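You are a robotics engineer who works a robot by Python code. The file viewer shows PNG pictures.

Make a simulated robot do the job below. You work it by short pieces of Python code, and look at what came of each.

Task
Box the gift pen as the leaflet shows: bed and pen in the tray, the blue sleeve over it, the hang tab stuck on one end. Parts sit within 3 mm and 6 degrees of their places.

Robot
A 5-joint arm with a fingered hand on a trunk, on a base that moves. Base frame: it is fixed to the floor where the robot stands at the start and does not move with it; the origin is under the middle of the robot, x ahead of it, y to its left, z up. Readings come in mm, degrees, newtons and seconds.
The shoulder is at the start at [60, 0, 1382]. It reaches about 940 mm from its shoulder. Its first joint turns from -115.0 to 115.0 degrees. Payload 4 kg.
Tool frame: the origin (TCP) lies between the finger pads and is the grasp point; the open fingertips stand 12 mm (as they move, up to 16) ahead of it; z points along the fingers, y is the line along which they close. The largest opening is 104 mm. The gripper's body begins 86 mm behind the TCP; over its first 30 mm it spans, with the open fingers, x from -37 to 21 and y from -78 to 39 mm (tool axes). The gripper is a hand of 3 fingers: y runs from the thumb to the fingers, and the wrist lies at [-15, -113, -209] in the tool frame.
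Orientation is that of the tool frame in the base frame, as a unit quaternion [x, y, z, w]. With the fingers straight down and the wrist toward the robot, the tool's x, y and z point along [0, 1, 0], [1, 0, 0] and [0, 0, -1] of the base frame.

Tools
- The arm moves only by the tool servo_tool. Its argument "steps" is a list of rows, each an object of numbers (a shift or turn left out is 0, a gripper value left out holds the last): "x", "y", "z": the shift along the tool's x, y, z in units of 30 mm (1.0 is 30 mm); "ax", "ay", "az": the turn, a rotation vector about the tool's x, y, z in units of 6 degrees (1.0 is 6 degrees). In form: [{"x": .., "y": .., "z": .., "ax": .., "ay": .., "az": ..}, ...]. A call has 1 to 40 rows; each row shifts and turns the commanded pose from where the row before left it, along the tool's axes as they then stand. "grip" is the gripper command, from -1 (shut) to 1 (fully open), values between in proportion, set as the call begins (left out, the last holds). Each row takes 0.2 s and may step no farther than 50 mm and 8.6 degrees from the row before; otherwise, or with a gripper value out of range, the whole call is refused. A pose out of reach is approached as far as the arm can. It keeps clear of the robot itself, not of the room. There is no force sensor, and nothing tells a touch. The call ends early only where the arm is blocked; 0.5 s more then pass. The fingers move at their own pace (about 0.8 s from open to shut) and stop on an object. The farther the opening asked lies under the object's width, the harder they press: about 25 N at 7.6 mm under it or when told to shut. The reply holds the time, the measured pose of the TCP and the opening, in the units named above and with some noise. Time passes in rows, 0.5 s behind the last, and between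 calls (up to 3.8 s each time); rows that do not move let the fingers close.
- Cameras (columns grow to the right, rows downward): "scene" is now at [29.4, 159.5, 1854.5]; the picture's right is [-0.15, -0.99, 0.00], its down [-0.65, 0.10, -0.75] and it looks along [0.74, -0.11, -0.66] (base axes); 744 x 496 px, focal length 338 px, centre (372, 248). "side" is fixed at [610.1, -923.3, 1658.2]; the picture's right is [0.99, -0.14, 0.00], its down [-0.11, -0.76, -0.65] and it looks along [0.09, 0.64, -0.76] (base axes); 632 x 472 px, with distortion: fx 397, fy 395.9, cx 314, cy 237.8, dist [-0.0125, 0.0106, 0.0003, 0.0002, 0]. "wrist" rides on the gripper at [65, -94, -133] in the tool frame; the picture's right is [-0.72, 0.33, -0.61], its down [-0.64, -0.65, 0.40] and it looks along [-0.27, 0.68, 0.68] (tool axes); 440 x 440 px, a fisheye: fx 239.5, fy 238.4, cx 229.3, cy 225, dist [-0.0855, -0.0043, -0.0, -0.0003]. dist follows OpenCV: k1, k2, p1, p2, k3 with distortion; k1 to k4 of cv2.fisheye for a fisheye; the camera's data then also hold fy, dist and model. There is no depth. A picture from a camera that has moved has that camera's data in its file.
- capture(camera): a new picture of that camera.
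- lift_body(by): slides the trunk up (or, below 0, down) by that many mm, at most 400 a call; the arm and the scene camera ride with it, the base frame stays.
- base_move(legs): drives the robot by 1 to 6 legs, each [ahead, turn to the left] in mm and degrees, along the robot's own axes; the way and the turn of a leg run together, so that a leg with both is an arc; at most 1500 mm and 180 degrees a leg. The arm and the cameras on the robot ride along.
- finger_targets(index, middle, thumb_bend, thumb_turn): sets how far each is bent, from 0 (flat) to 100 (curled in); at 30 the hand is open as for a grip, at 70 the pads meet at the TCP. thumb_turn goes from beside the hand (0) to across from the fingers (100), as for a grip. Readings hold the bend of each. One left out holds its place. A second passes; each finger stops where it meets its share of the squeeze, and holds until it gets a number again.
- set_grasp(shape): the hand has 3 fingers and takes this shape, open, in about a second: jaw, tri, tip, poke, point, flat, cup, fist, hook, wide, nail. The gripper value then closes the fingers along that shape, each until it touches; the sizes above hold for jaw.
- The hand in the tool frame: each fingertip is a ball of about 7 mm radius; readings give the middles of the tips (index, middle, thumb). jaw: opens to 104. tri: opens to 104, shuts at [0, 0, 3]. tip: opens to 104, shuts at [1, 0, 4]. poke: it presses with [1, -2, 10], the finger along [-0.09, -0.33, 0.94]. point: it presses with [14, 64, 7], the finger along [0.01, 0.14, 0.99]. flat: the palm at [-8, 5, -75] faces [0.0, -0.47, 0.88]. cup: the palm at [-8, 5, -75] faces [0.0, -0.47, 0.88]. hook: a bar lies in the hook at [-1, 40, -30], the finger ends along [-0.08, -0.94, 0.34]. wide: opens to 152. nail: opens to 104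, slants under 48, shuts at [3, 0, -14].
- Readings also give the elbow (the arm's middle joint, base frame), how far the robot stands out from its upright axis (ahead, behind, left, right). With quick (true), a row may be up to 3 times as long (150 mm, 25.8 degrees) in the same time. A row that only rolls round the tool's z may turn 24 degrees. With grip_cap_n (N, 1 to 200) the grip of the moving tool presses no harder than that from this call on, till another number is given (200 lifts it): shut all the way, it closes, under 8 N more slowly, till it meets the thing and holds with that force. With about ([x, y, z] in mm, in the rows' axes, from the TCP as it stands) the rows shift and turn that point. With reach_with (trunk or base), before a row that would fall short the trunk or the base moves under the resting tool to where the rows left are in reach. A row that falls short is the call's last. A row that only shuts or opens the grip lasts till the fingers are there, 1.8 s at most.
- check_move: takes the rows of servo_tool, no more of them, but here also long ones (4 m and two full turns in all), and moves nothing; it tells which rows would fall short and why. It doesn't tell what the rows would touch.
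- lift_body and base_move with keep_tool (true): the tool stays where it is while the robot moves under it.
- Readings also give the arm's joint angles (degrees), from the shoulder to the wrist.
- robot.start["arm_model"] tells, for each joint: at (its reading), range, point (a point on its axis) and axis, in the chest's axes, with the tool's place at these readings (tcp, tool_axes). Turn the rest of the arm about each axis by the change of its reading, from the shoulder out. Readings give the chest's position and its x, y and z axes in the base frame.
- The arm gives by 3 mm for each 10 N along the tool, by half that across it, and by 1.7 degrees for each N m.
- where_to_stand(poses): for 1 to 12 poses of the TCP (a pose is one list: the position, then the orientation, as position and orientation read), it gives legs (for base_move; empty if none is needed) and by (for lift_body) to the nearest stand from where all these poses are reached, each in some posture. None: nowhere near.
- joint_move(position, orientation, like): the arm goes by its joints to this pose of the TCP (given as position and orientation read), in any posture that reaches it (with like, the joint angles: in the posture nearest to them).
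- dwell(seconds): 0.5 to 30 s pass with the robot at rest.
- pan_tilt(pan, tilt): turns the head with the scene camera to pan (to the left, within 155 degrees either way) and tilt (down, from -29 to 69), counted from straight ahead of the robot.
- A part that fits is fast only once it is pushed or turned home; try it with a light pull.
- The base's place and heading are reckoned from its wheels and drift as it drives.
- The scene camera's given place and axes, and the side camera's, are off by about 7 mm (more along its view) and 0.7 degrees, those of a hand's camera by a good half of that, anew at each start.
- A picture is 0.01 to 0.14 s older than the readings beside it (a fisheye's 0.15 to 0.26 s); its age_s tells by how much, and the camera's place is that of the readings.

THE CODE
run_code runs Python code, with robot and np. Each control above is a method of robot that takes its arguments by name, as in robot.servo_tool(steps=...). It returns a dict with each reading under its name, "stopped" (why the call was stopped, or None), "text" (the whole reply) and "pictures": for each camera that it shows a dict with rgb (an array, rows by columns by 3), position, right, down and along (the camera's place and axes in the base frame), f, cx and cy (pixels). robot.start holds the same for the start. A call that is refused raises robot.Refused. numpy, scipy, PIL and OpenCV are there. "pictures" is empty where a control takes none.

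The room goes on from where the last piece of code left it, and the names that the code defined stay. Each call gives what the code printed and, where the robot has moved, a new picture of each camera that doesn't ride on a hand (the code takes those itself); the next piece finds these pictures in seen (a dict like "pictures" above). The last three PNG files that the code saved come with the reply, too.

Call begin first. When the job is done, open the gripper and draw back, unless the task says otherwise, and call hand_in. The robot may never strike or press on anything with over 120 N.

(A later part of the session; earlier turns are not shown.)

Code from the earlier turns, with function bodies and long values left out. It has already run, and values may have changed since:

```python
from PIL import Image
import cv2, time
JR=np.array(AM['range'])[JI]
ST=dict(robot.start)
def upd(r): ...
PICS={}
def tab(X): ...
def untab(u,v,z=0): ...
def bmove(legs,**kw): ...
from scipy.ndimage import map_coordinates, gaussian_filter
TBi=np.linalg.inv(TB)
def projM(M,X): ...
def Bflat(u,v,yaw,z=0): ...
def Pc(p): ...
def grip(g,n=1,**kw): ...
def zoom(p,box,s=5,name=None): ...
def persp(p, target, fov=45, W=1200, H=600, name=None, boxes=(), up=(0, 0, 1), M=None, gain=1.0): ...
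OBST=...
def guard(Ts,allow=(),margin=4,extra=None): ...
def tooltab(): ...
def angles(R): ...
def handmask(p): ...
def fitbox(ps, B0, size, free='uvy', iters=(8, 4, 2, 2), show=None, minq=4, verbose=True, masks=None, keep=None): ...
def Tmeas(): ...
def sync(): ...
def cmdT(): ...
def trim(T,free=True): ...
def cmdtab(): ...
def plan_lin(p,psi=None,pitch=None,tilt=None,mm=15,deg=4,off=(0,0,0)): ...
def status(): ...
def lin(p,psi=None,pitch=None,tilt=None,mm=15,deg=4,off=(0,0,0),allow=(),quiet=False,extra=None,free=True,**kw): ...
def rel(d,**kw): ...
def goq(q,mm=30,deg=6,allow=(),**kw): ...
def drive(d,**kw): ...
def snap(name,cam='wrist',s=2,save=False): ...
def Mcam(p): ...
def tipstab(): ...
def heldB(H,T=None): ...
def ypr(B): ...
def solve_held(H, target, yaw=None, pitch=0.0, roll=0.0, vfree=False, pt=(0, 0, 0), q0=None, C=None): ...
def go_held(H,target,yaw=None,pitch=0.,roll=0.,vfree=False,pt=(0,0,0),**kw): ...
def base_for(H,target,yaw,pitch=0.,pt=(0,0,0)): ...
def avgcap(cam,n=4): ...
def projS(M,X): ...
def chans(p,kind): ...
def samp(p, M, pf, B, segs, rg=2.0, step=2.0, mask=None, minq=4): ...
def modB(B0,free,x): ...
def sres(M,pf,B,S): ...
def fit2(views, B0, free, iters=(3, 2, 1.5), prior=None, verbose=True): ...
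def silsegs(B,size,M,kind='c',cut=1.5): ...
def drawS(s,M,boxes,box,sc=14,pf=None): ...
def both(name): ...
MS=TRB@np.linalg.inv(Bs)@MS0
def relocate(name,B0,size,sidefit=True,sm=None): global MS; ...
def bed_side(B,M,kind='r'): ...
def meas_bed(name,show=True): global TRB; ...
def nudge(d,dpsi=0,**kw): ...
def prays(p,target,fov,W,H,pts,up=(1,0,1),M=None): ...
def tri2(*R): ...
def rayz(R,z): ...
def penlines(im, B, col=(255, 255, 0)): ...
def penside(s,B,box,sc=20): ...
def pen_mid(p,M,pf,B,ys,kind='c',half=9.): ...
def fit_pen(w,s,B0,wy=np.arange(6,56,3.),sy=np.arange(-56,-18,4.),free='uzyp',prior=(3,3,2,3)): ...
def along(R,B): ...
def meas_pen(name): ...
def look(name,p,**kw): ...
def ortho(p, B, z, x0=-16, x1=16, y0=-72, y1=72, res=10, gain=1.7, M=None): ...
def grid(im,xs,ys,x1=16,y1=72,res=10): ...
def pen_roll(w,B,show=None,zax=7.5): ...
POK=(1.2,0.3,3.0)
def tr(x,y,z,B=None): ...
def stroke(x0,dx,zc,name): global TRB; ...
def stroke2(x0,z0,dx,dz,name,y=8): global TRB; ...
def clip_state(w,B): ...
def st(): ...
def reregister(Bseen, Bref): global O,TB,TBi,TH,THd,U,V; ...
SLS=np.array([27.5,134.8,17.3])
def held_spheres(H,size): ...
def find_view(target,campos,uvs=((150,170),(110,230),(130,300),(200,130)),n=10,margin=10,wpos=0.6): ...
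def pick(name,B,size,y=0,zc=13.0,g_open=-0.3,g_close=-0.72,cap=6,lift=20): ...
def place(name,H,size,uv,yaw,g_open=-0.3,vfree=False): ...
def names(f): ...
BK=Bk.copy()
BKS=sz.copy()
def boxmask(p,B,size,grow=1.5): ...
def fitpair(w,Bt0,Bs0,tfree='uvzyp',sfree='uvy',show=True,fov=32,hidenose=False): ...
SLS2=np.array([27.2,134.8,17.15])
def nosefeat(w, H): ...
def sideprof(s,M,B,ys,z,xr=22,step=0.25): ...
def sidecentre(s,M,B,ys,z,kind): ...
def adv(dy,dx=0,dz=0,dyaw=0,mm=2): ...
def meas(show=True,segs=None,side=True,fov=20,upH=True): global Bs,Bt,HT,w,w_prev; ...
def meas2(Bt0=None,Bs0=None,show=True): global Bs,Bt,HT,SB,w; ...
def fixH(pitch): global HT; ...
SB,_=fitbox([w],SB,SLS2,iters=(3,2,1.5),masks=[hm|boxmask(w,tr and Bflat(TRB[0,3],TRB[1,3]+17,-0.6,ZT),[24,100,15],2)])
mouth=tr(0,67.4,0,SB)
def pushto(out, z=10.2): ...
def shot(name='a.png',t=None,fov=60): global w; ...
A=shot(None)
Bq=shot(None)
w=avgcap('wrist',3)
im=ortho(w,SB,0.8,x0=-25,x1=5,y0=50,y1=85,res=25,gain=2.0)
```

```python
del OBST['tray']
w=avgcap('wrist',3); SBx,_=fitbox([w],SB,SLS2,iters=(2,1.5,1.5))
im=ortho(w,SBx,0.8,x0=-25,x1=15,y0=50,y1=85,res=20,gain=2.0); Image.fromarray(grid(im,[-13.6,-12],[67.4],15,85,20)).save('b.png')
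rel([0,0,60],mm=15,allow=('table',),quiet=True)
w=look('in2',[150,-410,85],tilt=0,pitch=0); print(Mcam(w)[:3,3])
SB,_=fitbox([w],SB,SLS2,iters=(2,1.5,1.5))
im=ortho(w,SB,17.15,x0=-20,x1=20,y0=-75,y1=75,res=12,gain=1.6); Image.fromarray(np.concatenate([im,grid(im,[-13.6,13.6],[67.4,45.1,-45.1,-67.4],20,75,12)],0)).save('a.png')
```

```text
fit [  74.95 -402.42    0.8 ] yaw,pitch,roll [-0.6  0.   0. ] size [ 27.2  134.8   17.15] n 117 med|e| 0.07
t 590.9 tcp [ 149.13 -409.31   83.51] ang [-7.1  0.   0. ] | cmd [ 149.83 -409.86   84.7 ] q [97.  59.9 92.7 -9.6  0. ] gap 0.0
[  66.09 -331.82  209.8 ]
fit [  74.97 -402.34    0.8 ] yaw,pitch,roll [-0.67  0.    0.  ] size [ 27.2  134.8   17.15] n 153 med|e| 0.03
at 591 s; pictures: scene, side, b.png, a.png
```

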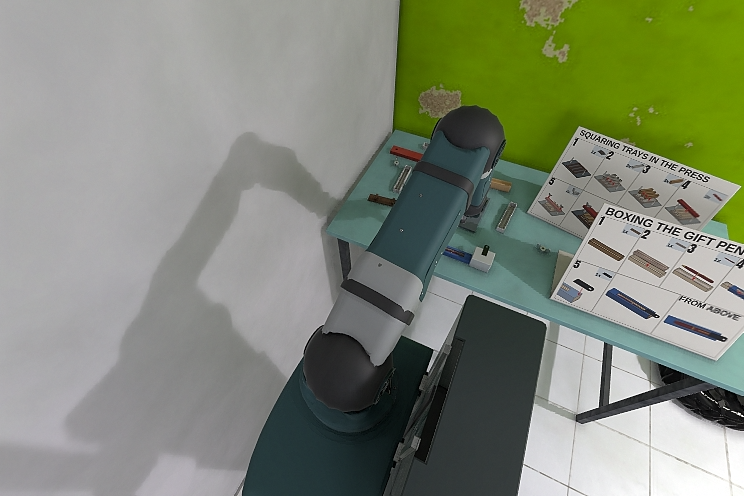

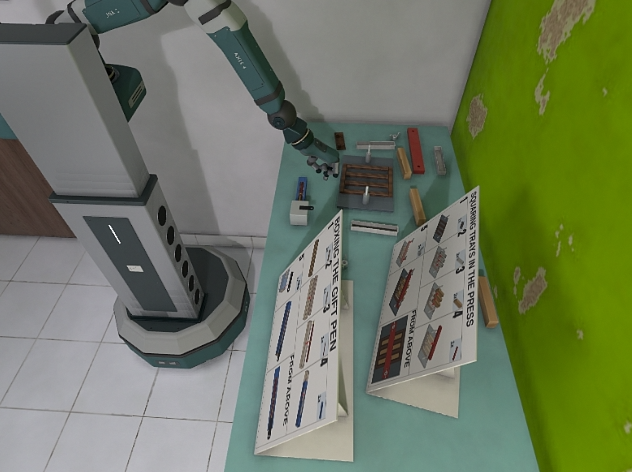

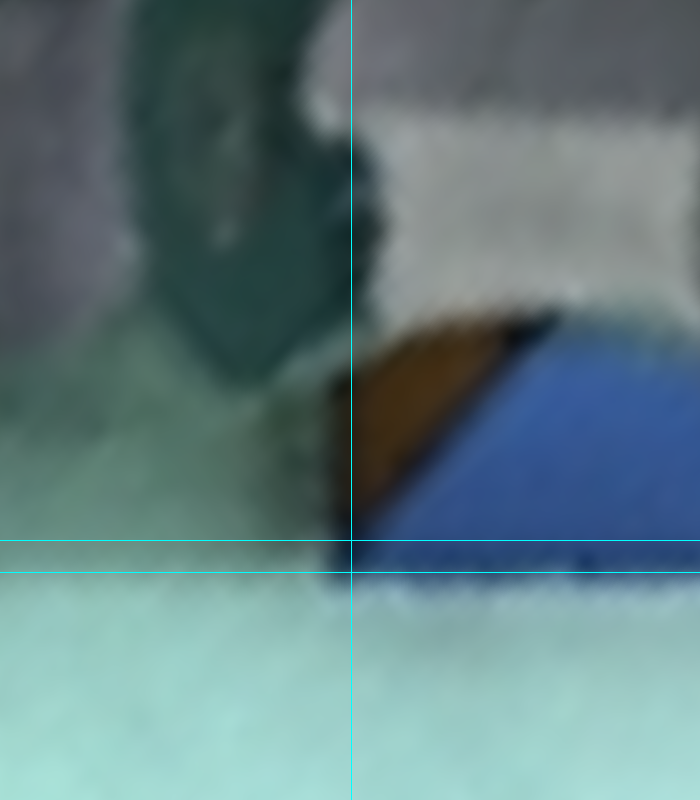

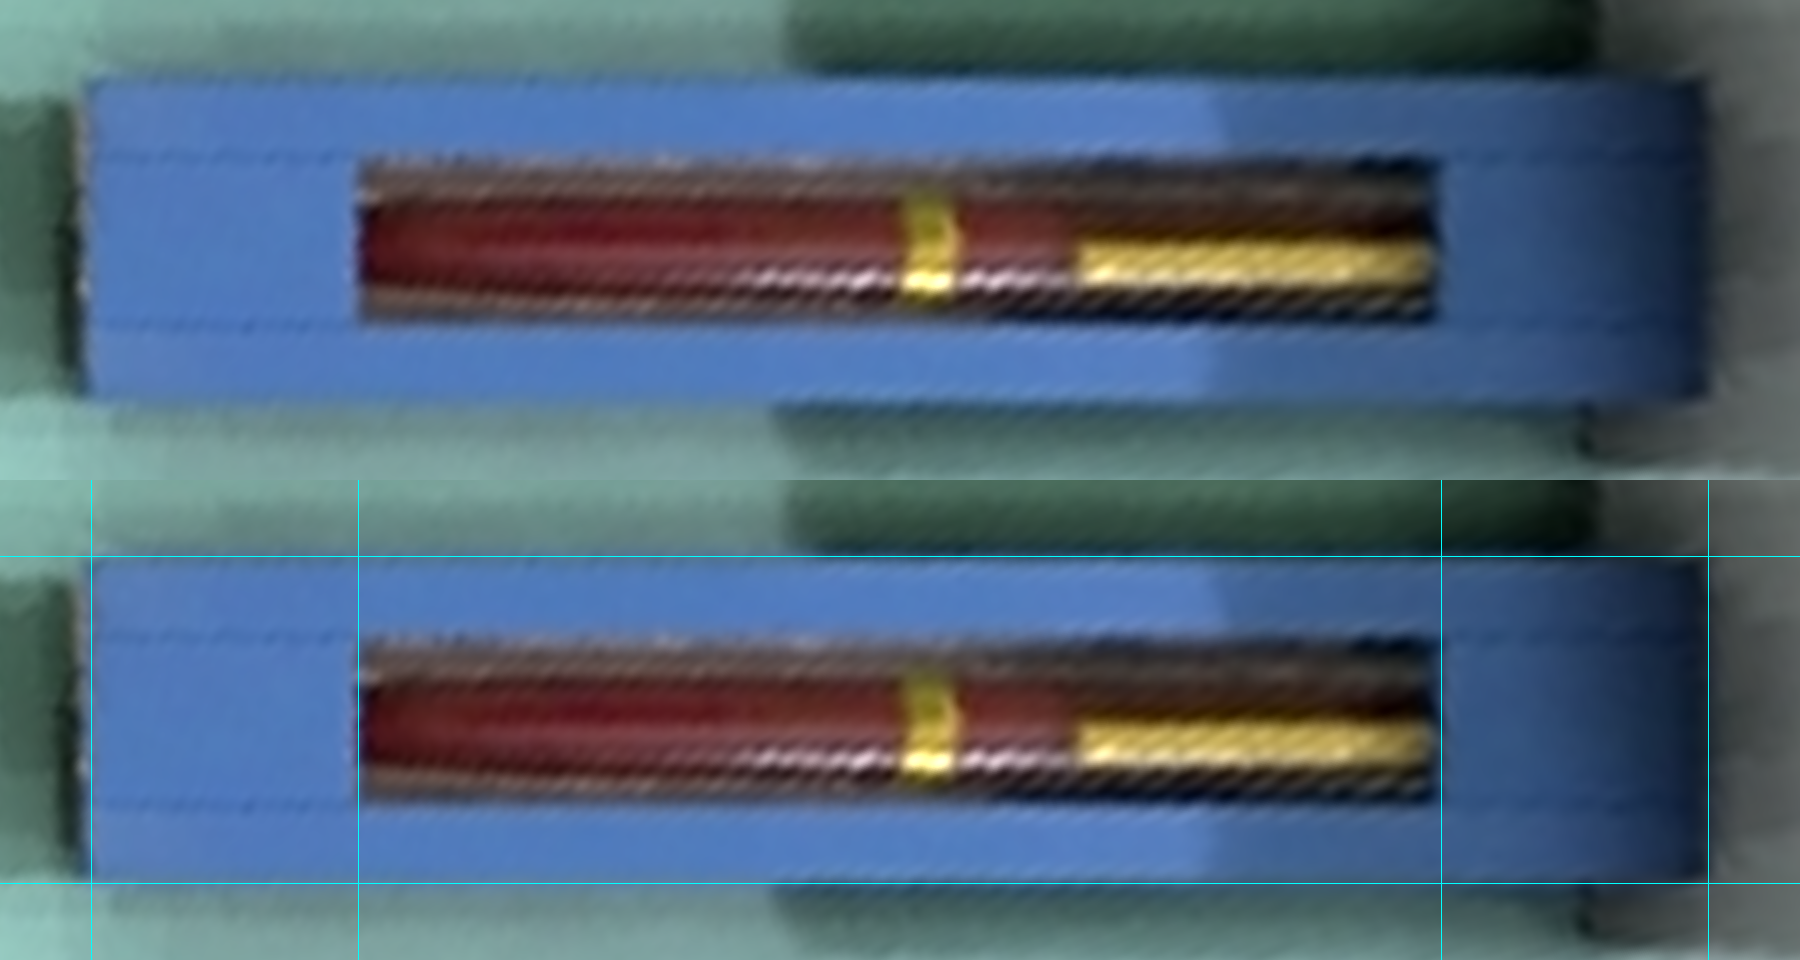

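```python
OBST['sleeve']=(SB,SLS); ax=SB[:3,1].copy(); mouth=tr(0,67.4,0,SB)
p=mouth+ax*17; lin([p[0],p[1],60],tilt=-6,pitch=0,off=POK,mm=20,quiet=True); lin([p[0],p[1],10.5],tilt=-6,pitch=0,off=POK,mm=8,allow=('table',),quiet=True)
pushto(-1.2); w=avgcap('wrist',3); SBx,_=fitbox([w],SB,SLS2,iters=(2,1.5,1.5))
im=ortho(w,SBx,0.8,x0=-25,x1=5,y0=50,y1=85,res=25,gain=2.0); Image.fromarray(grid(im,[-13.6,-12],[67.4],5,85,25)).save('b.png')
print({k:v for k,v in ST.items() if k not in('pictures','text')}); print(JR)
```

```text
ball [  76.21 -329.23    9.81]
t 595.8 tcp [  76.06 -330.25   12.74] ang [ 8.97 -0.08 -6.18] | cmd [  75.96 -330.06   13.31] q [ 89.   65.  103.1 -25.6 -10.2] gap 0.0
fit [  73.72 -402.62    0.8 ] yaw,pitch,roll [-0.64  0.    0.  ] size [ 27.2  134.8   17.15] n 110 med|e| 0.1
{'stopped': None, 't': 595.8, 'position': [710.3, 45.7, 812.6], 'orientation': [0.721, 0.691, -0.038, 0.038], 'finger_gap': 0.0, 'shape': 'poke', 'bend': [71.0, 93.0, 100.0, 100.0], 'fingertips': [[1.3, 0.3, 2.8], [-9.7, -2.6, -46.8], [6.5, -3.4, -40.8]], 'joint angles': [89.0, 65.0, 0.0, 103.1, 0.0, -25.6, -10.2], 'elbow': [489.6, 78.8, 1362.9], 'trunk travel left (down, up)': [-765.0, 225.0], 'robot x, y, heading': [160.4, 73.7, 78.5], 'stands out': [286.0, 286.0, 326.0, 590.0], 'chest position': [159.7, 78.2, 1251.9], 'chest axes': [[0.1986, 0.9801, 0.0], [-0.9801, 0.1986, 0.0001], [0.0001, 0.0, 1.0]], 'head pan, tilt': [-64.9, 54.9], 'arm_model': {'at': [-0.42, 67.35, 0.0, 146.5, 0.0, -70.85, 0.35], 'range': [[-112.0, 112.0], [-18.0, 155.0], [0.0, 0.0], [2.0, 147.0], [0.0, 0.0], [-115.0, 115.0], [-172.0, 172.0]], 'point': [[60.0, -0.1, -99.9], [60.0, -0.1, 0.1], [153.9, 0.6, 39.3], [387.5, 2.3, 96.3], [355.4, 2.1, -18.8], [221.1, 1.1, -219.0], [263.2, 1.4, -274.9]], 'axis': [[0.0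, 0.0001, -1.0], [-0.0074, 1.0, 0.0001], [0.0, 0.0, 0.0], [-0.0074, 1.0, 0.0001], [0.0, 0.0, 0.0], [-0.0074, 1.0, 0.0001], [0.6019, 0.0045, -0.7986]], 'slides': [False, False, False, False, False, False, False], 'tcp': [334.5, 17.3, -428.2], 'tool_axes': [[-0.0025, 1.0, 0.0038], [1.0, 0.0025, 0.0001], [0.0001, 0.0038, -1.0]]}, "joints allow a turn about the tool's z of": [0.0, 0.0]}
[[-112.  112.]
 [ -18.  155.]
 [   2.  147.]
 [-115.  115.]
 [-172.  172.]]
at 596 s; pictures: scene, side, b.png
```

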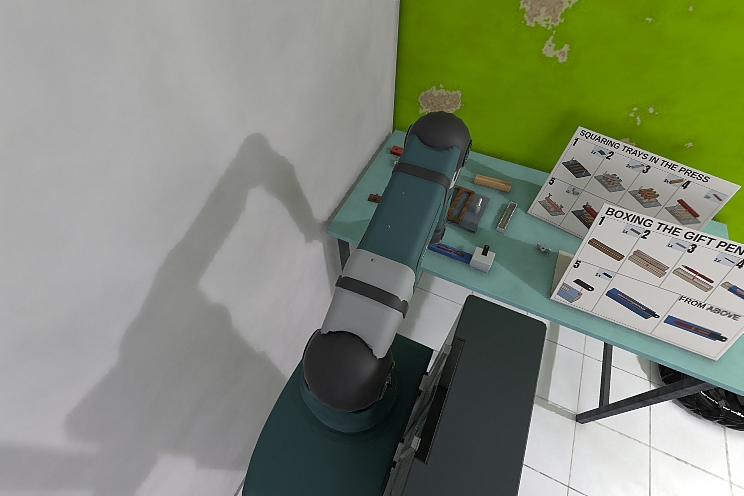

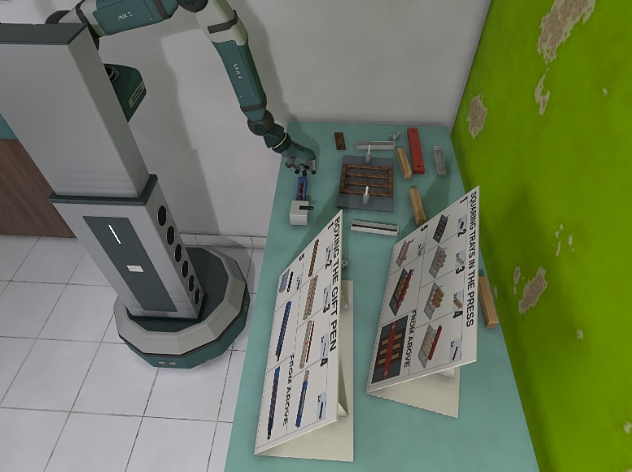

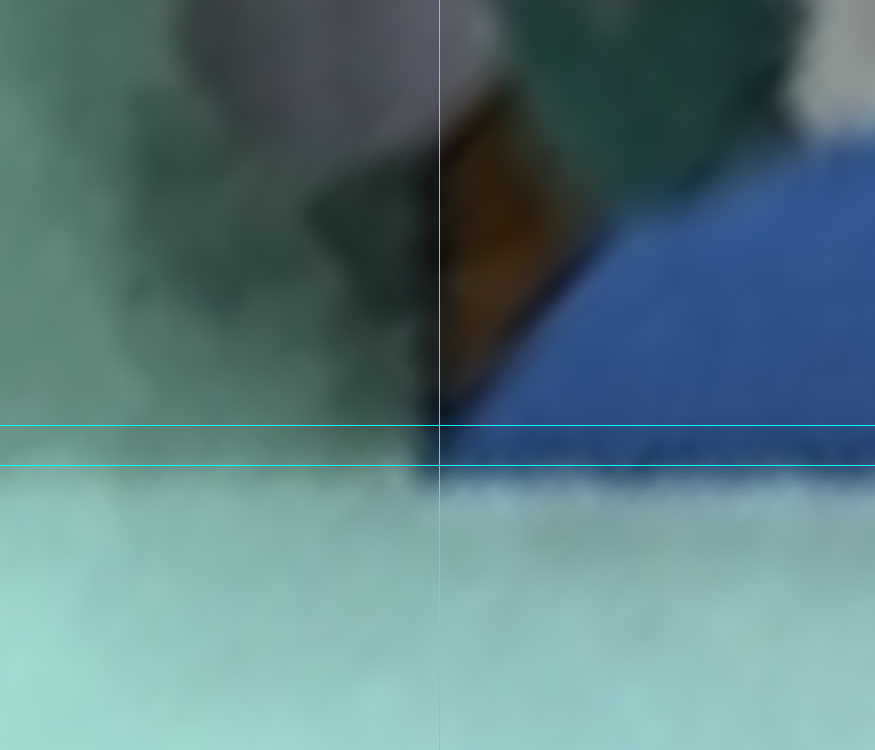

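```python
pushto(12); rel([0,0,70],mm=15,allow=('table',),quiet=True)
r=upd(robot.pan_tilt(pan=-140,tilt=55)); sc=robot.capture(camera='scene')['pictures']['scene']
def scray(p,x,y,z):
    o=np.array(p['position']); d=np.array(p['along'])+(x-p['cx'])/p['f']*np.array(p['right'])+(y-p['cy'])/p['f']*np.array(p['down'])
    o=tab(o); d=TBi[:3,:3]@d; return o+d*(z-o[2])/d[2]
def scproj(p,X):
    d=untab(*X)-np.array(p['position']); return np.array([p['cx']+p['f']*(d@p['right'])/(d@p['along']),p['cy']+p['f']*(d@p['down'])/(d@p['along'])])
im=cv2.resize(sc['rgb'],None,fx=2,fy=2,interpolation=cv2.INTER_CUBIC)
for u in range(-800,401,200):
    for v in range(-1800,-399,200):
        q=scproj(sc,[u,v,-800])*2
        if 0<q[0]<1488 and 0<q[1]<992: cv2.circle(im,tuple(q.astype(int)),3,(255,0,0),-1); cv2.putText(im,'%d,%d'%(u,v),tuple(q.astype(int)+4),0,0.45,(255,0,0),1)
Image.fromarray(im).save('a.png'); print(tab([0,0,0]))
```

```text
ball [  76.89 -316.59    9.34]
t 597.2 tcp [  76.76 -317.63   12.26] ang [10.11 -0.1  -6.07] | cmd [  76.14 -316.86   13.31] q [ 87.7  65.1 102.9 -25.5 -10. ] gap 0.0
[-611.84 -515.4  -800.  ]
at 600 s; pictures: scene, side, a.png
```

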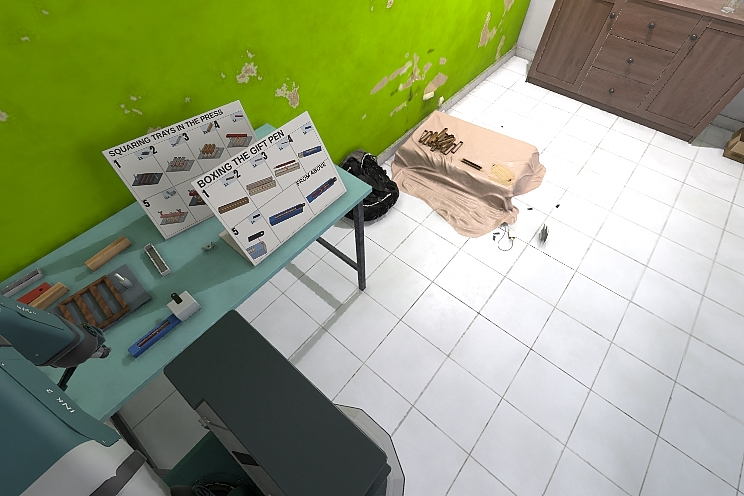

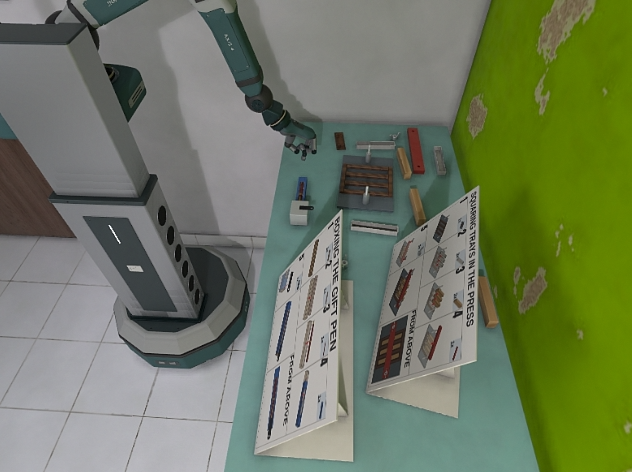

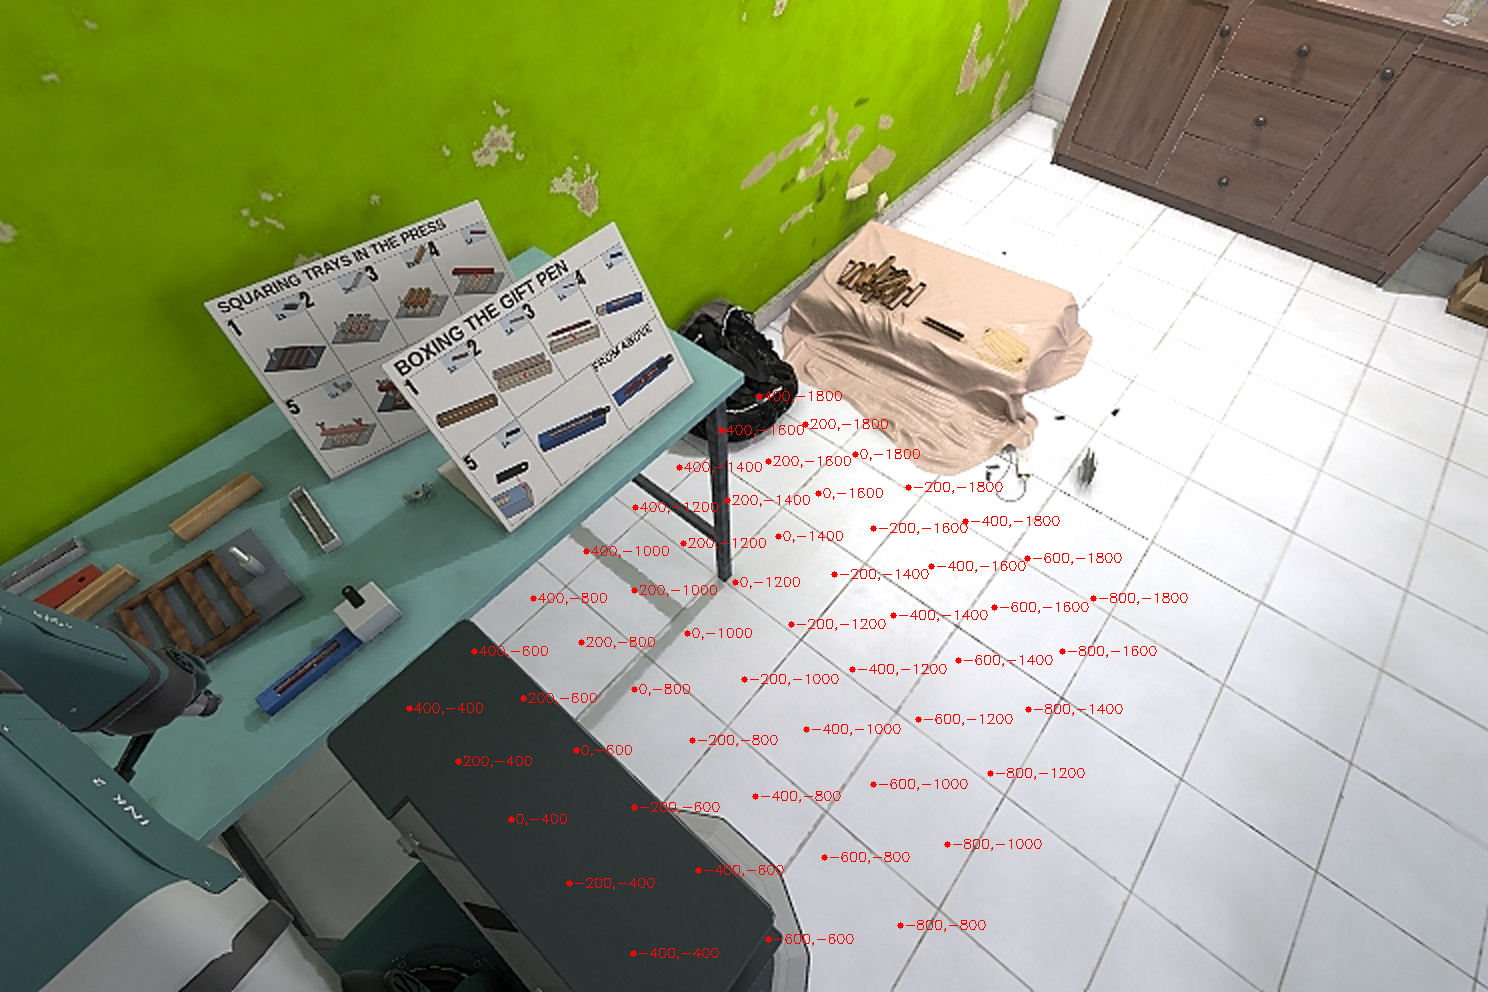

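```python
upd(robot.pan_tilt(pan=-65,tilt=55))
lin([120,-420,110],tilt=0,pitch=0,mm=25,quiet=True)
w1=look('tb1',[185,-560,75],tilt=0,pitch=0); print(Mcam(w1)[:3,3])
Bk1,sz1=fitbox([w1],BK,BKS,iters=(3,2,2),masks=[handmask(w1)|boxmask(w1,SB,SLS2,3)|boxmask(w1,Bflat(99,-498.5,-2,45.5),[44,17,2],3)])
im=ortho(w1,Bk1,BKS[2]+1.0,x0=-30,x1=50,y0=-40,y1=40,res=12,gain=1.3)
im=grid(im,range(-30,51,10),range(-40,41,10),50,40,12)
Image.fromarray(im).save('a.png')
Image.fromarray(zoom(w1,(0,0,440,440),2)).save('b.png')
```

```text
t 605.6 tcp [ 186.03 -560.68   75.02] ang [-19.24   0.14  -0.09] | cmd [ 185.21 -560.14   75.  ] q [109.2  68.5  73.5   1.1  -0.1] gap 0.0
[ 121.29 -467.54  201.17]
fit [  78.28 -498.47    0.8 ] yaw,pitch,roll [-1.69  0.    0.  ] size [48.95 59.32 44.72] n 39 med|e| 0.15
at 606 s; pictures: scene, side, a.png, b.png
```

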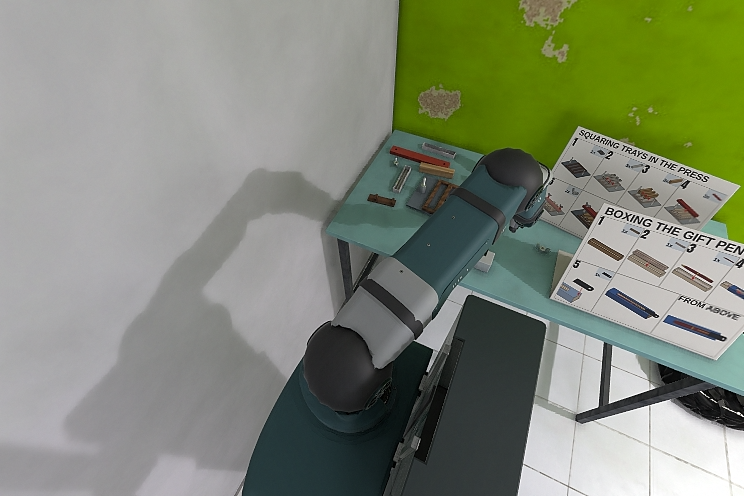

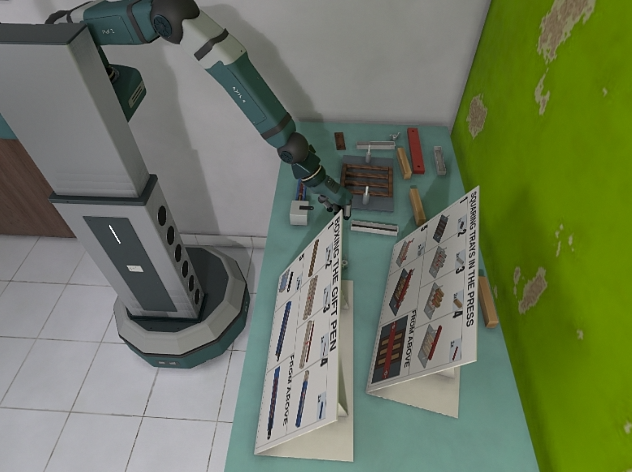

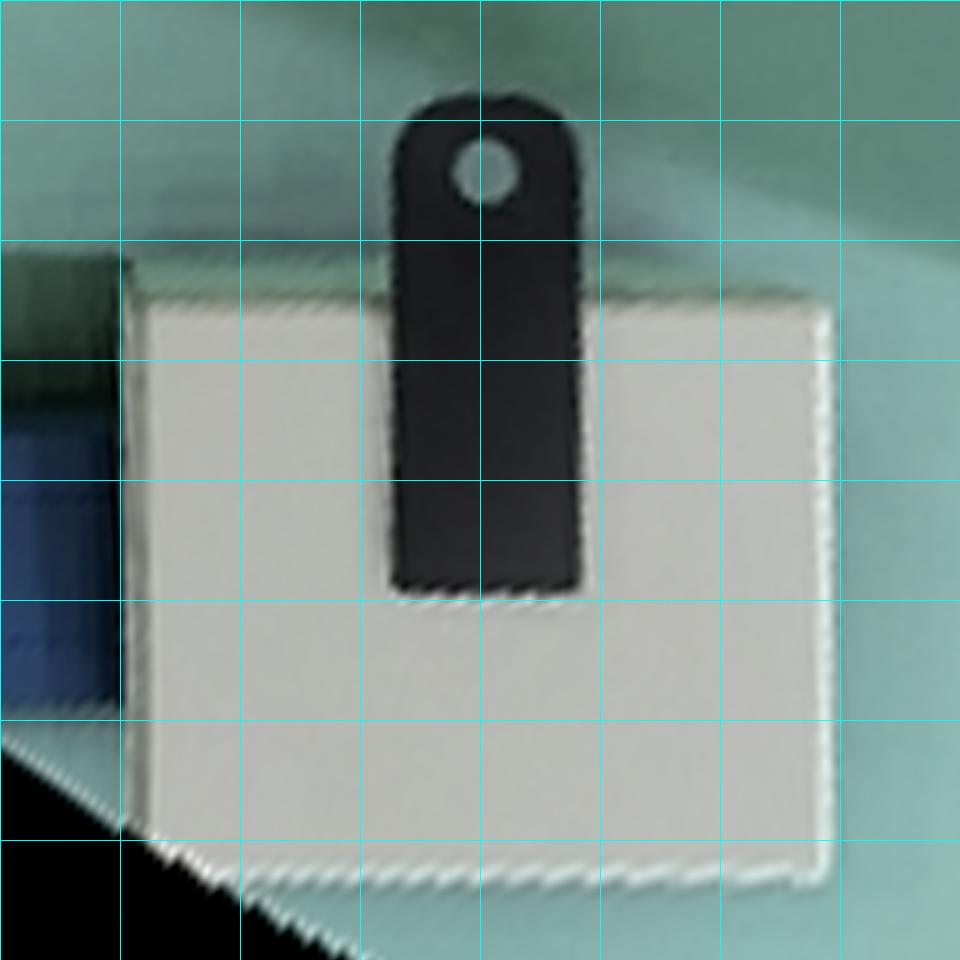

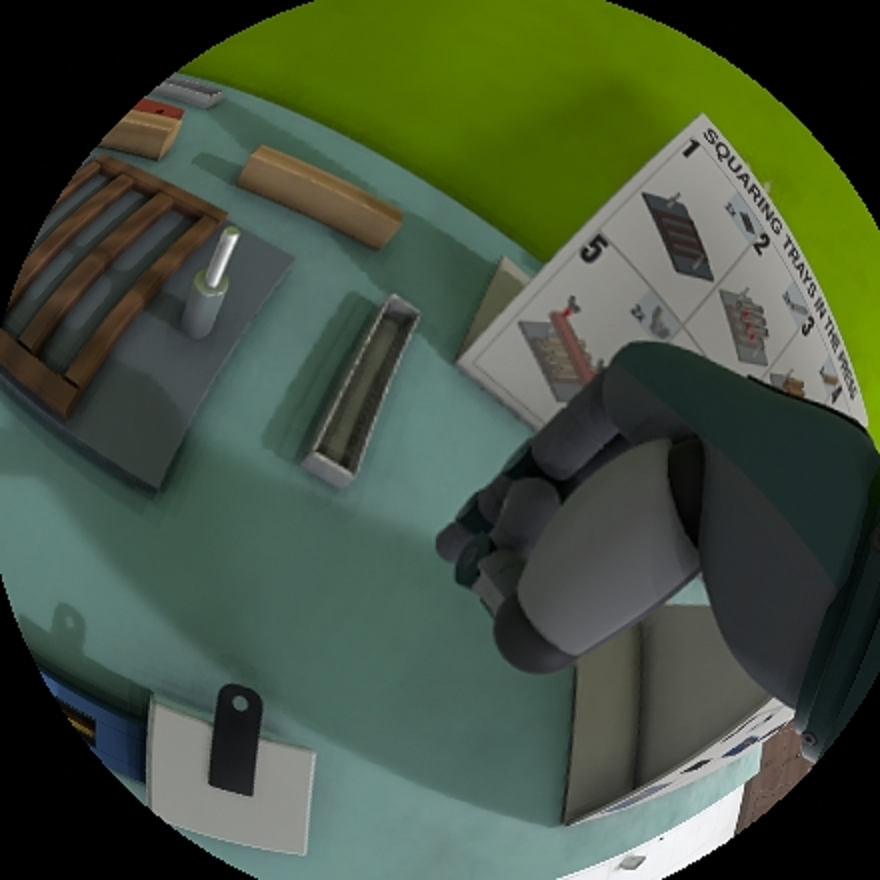

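```python
def tabedges(p,B,z,xs=(3,20)):
    M=Mcam(p); ys=np.arange(-20,20,0.1); out=[]
    for x in np.arange(*xs,1.):
        L=np.c_[np.full_like(ys,x),ys,np.full_like(ys,z)]; uv=projM(M,L@B[:3,:3].T+B[:3,3])
        out.append(map_coordinates(p['rgbf'].mean(2),[uv[:,1],uv[:,0]],order=3))
    f=np.mean(out,0); lo=f[np.argmin(np.convolve(f,np.ones(80),'same')[60:-60])+60]; hi=np.median(np.r_[f[30:60],f[-60:-30]]); lev=(lo+hi)/2
    i=np.where(f<lev)[0]; c=np.linalg.inv(B)@M[:,3]
    return round(ys[i[0]],2),round(ys[i[-1]],2),'w',round(ys[i[-1]]-ys[i[0]],2),'cot',round(c[1]/(c[2]-z),2)
for k in ('tb1','j1','k1','k2','s1','s5','in1','in2','t5'):
    try: print(k,tabedges(PICS[k],BK,45.7))
    except Exception as e: print(k,e)
lin([150,-480,130],tilt=0,pitch=0,mm=25,quiet=True)
upd(robot.set_grasp(shape='tip'))
for g in (-0.3,-0.45,-0.6,-0.72):
    grip(g,2)
w=avgcap('wrist',2); Image.fromarray(zoom(w,(150,170,350,350),5)).save('a.png')
s=avgcap('side',2); q=projS(MS,cmdtab()[:3,3][None])[0].astype(int); Image.fromarray(zoom(s,(q[0]-40,q[1]-55,q[0]+30,q[1]+15),12)).save('b.png')
```

```text
tb1 (np.float64(-8.7), np.float64(7.2), 'w', np.float64(15.9), 'cot', np.float64(0.21))
j1 (np.float64(-9.2), np.float64(6.7), 'w', np.float64(15.9), 'cot', np.float64(0.34))
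k1 (np.float64(-8.5), np.float64(7.1), 'w', np.float64(15.6), 'cot', np.float64(0.13))
k2 (np.float64(-7.7), np.float64(8.0), 'w', np.float64(15.7), 'cot', np.float64(0.05))
s1 (np.float64(-6.5), np.float64(9.9), 'w', np.float64(16.4), 'cot', np.float64(1.1))
s5 (np.float64(-7.5), np.float64(8.7), 'w', np.float64(16.2), 'cot', np.float64(1.62))
in1 (np.float64(-7.4), np.float64(9.1), 'w', np.float64(16.5), 'cot', np.float64(1.08))
in2 (np.float64(-8.5), np.float64(8.0), 'w', np.float64(16.5), 'cot', np.float64(1.02))
t5 (np.float64(-7.3), np.float64(9.7), 'w', np.float64(17.0), 'cot', np.float64(1.89))
gap 36.5 bend [56.0, 93.0, 56.0, 100.0] tips [[0.0, 25.2, 3.9], [-9.7, -2.6, -46.8], [-0.1, -26.2, 2.7]] 
gap 26.8 bend [59.0, 93.0, 60.0, 100.0] tips [[-0.2, 21.0, 3.6], [-9.2, -4.0, -48.1], [0.2, -21.5, 2.9]] 
gap 21.0 bend [62.0, 94.0, 62.0, 100.0] tips [[-0.1, 17.2, 3.9], [-8.4, -4.2, -48.9], [0.7, -17.3, 2.1]] 
gap 15.6 bend [67.0, 94.0, 64.0, 100.0] tips [[1.0, 11.4, 3.3], [-9.1, -4.2, -48.5], [0.2, -11.6, 2.4]]
at 614 s; pictures: scene, side, a.png, b.png
```

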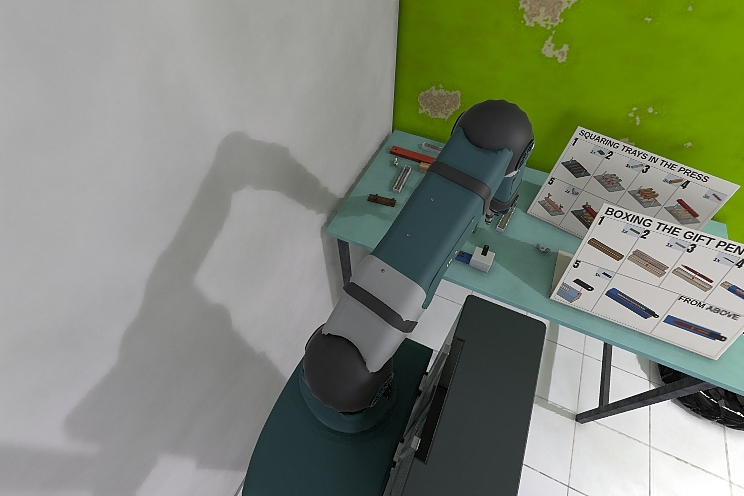

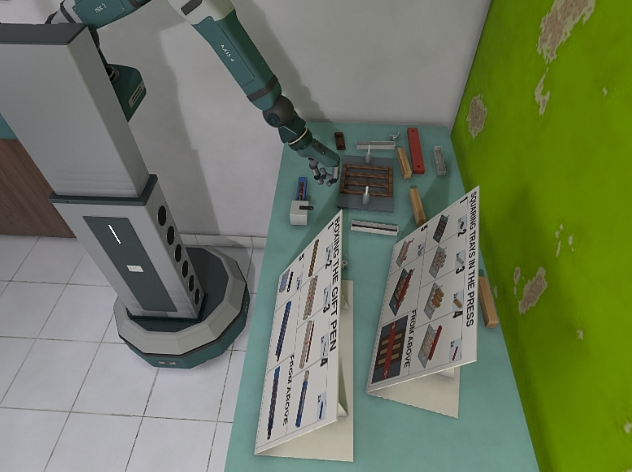

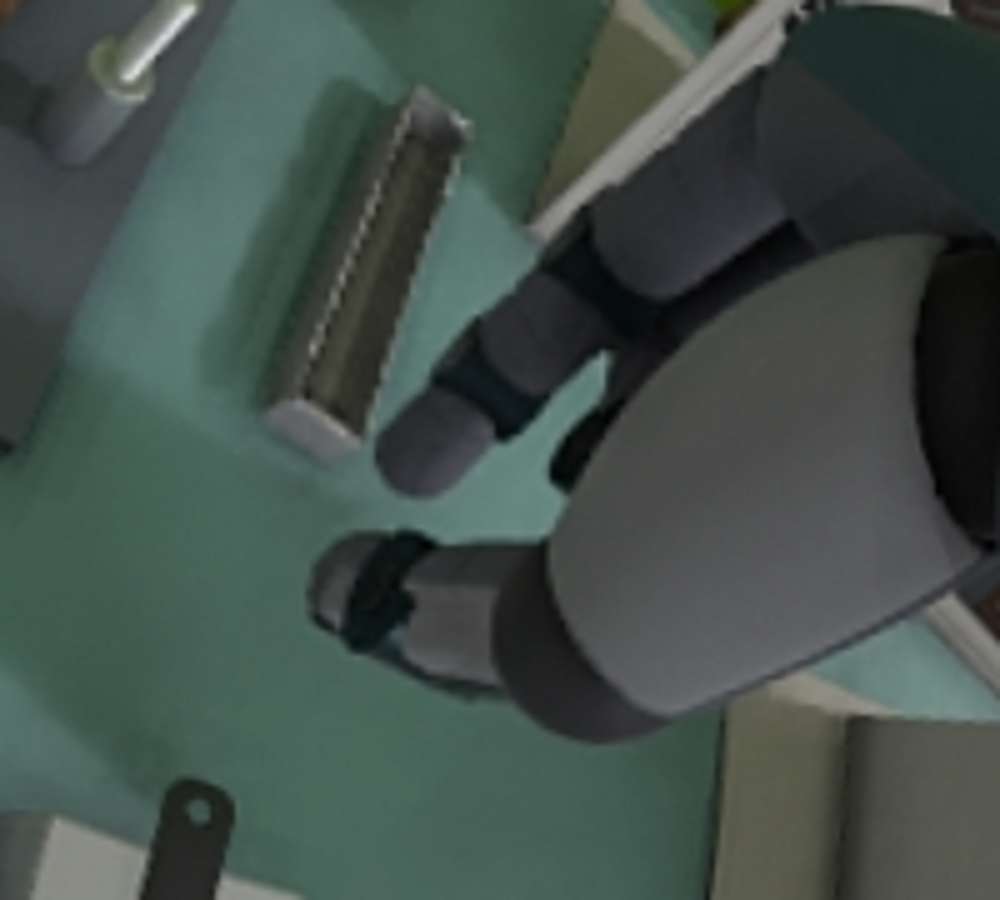

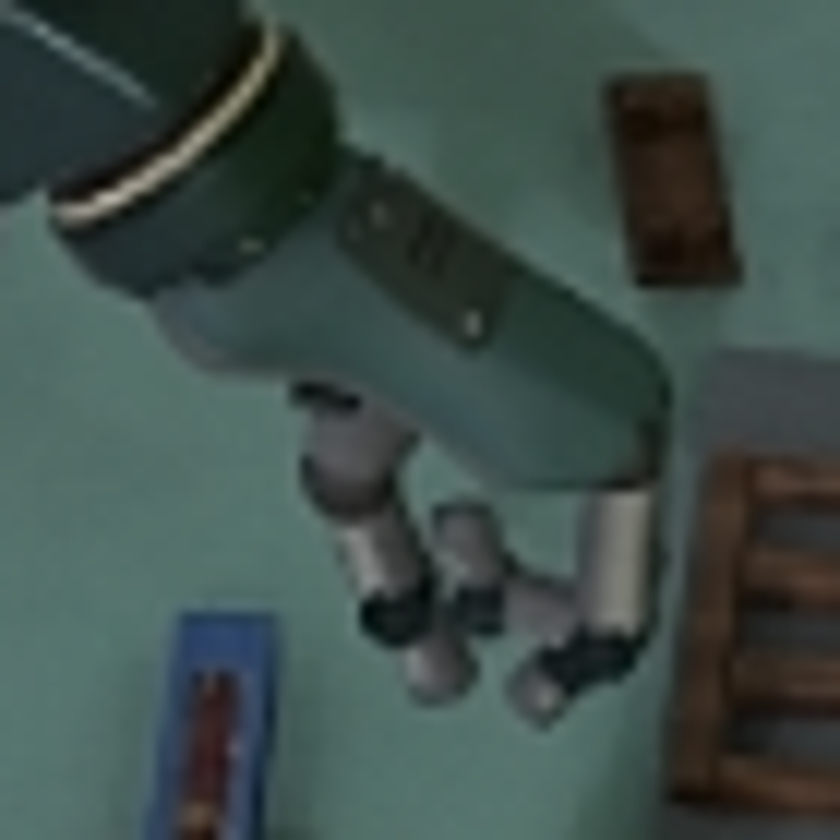

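```python
def tipavg(n=6):
    T=[];G=[]
    for i in range(n):
        upd(robot.dwell(seconds=0.5)); T.append(ST['fingertips']); G.append(ST['finger_gap'])
    return np.mean(T,0),np.mean(G)
t,g=tipavg(3); print(-0.72,t[0],t[2],g)
for gg in (-0.4,-0.55,-0.65,-0.8):
    upd(robot.servo_tool(steps=[{}],grip=gg)); t,g=tipavg(3); print(gg,t[0],t[2],'dist',np.linalg.norm(t[0]-t[2]).round(1),'gap',g.round(1),ST['bend'])
```

```text
-0.72 [ 0.4 14.   3.6] [ -0.9 -15.6   2.7] 14.4
-0.4 [ 0.  21.8  4.1] [  0.6 -22.6   2.6] dist 44.4 gap 30.2 [58.0, 93.0, 59.0, 100.0]
-0.55 [-0.4 19.2  4.1] [  0.2 -19.5   3.6] dist 38.7 gap 21.6 [60.0, 93.0, 61.0, 100.0]
-0.65 [-0.3 15.7  3.8] [ -0.4 -17.4   3.4] dist 33.1 gap 18.1 [63.0, 93.0, 63.0, 100.0]
-0.8 [ 0.5 11.8  3.9] [  0.8 -12.5   3.5] dist 24.3 gap 10.4 [65.0, 93.0, 66.0, 100.0]
at 626 s; pictures: scene, side
```

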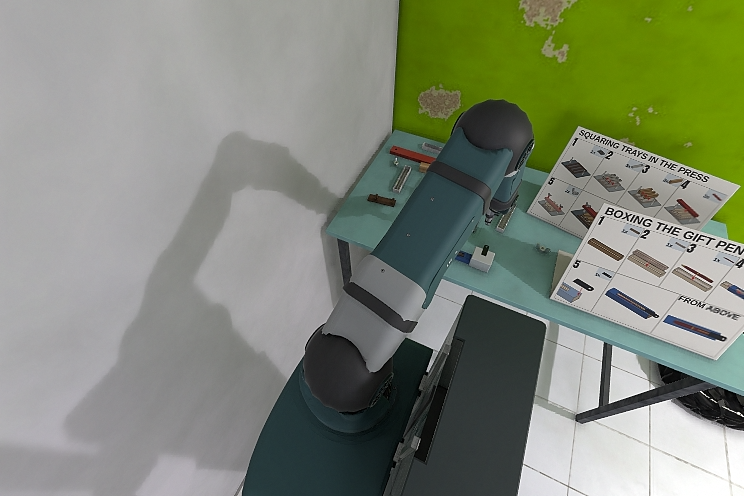

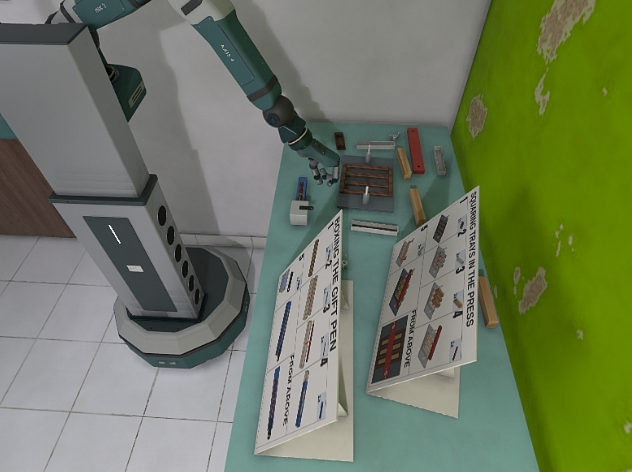

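```python
upd(robot.set_grasp(shape='tri')); grip(-0.15,1,grip_cap_n=5)
lin([40,-400,175],tilt=0,pitch=0,mm=25)
upd(robot.lift_body(by=190)); sync(); status()
bmove([[0,-90],[138,0],[0,90]]); upd(robot.dwell(seconds=0.5)); sync(); status()
print(ST['stands out'])
```

```text
gap 41.7 bend [54.0, 54.0, 53.0, 100.0] tips [[9.5, 26.0, 3.9], [-9.1, 27.3, 4.3], [-0.5, -28.9, 2.5]] 
t 630.6 tcp [  39.1  -401.12  174.8 ] ang [-7.8  -0.29  0.06] | cmd [  39.82 -400.22  174.96] q [ 97.6  36.9 121.9 -16.1   0.1] gap 44.0
t 633.5 tcp [  38.01 -400.84  364.2 ] ang [-7.83 -0.19  0.09] | cmd [  38.01 -400.84  364.2 ] q [ 97.6  36.7 121.9 -15.8   0.2] gap 44.0
base tab [-332.27 -407.57] hd 89.2296633927208 shoulder [-334.46 -347.38  641.  ] tcp [ 173.55 -404.85  364.8 ]
t 642.9 tcp [ 174.07 -403.55  365.47] ang [-7.75  0.12 -0.14] | cmd [ 174.07 -403.55  365.47] q [ 97.5  36.6 121.7 -15.2  -0.2] gap 44.0
[286.0, 286.0, 326.0, 573.0]
at 643 s; pictures: scene, side
```

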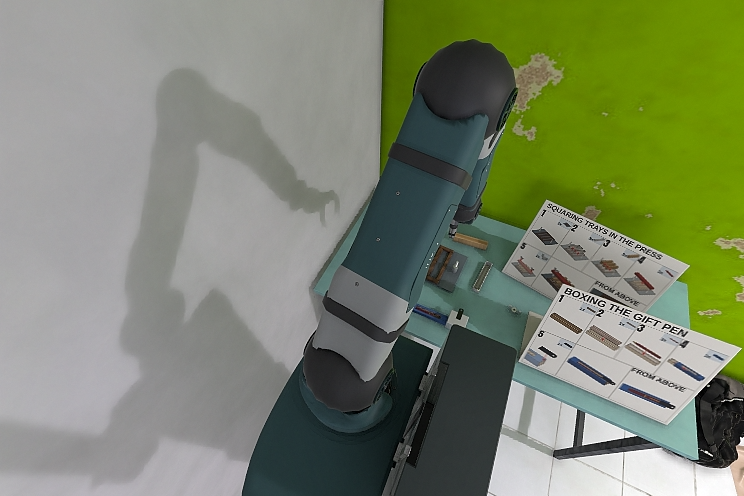

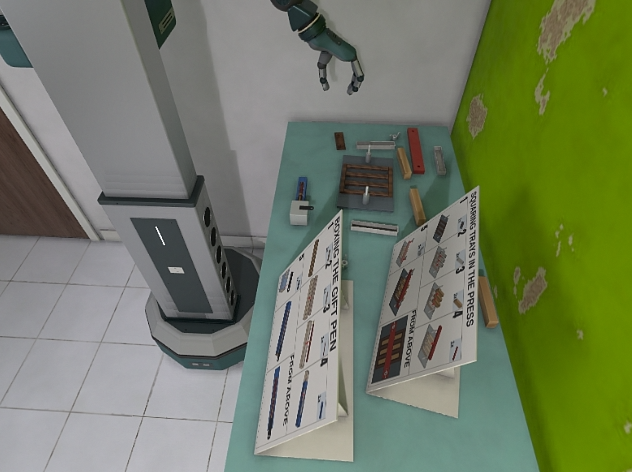

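```python
upd(robot.lift_body(by=-190)); sync()
lin([150,-430,150],tilt=0,pitch=0,mm=20); 
w=look('r3',[150,-470,115],tilt=0,pitch=0)
Image.fromarray(zoom(w,(0,0,440,440),2)).save('b.png')
Bs,_=fitbox([w],SB,SLS2,iters=(10,6,3,2,1.5))
persp(w,[76,-430,15],75,1500,600,'a.png',boxes=[(Bs,SLS2),(Bs@np.linalg.inv(SB)@BK,BKS)],up=(1,0,1),gain=1.3)
```

```text
t 646.8 tcp [ 149.14 -429.76  148.73] ang [-11.53   0.    -0.  ] | cmd [ 149.57 -429.88  149.37] q [101.1  39.3 125.  -21.3   0. ] gap 44.0
t 648.0 tcp [ 150.39 -469.68  115.61] ang [-15.87   0.08  -0.08] | cmd [ 150.13 -469.89  115.2 ] q [105.5  45.6 121.2 -23.7  -0.1] gap 44.0
fit [  73.64 -405.72    0.8 ] yaw,pitch,roll [-1.18  0.    0.  ] size [ 27.2  134.8   17.15] n 140 med|e| 0.03
at 648 s; pictures: scene, side, b.png, a.png
```

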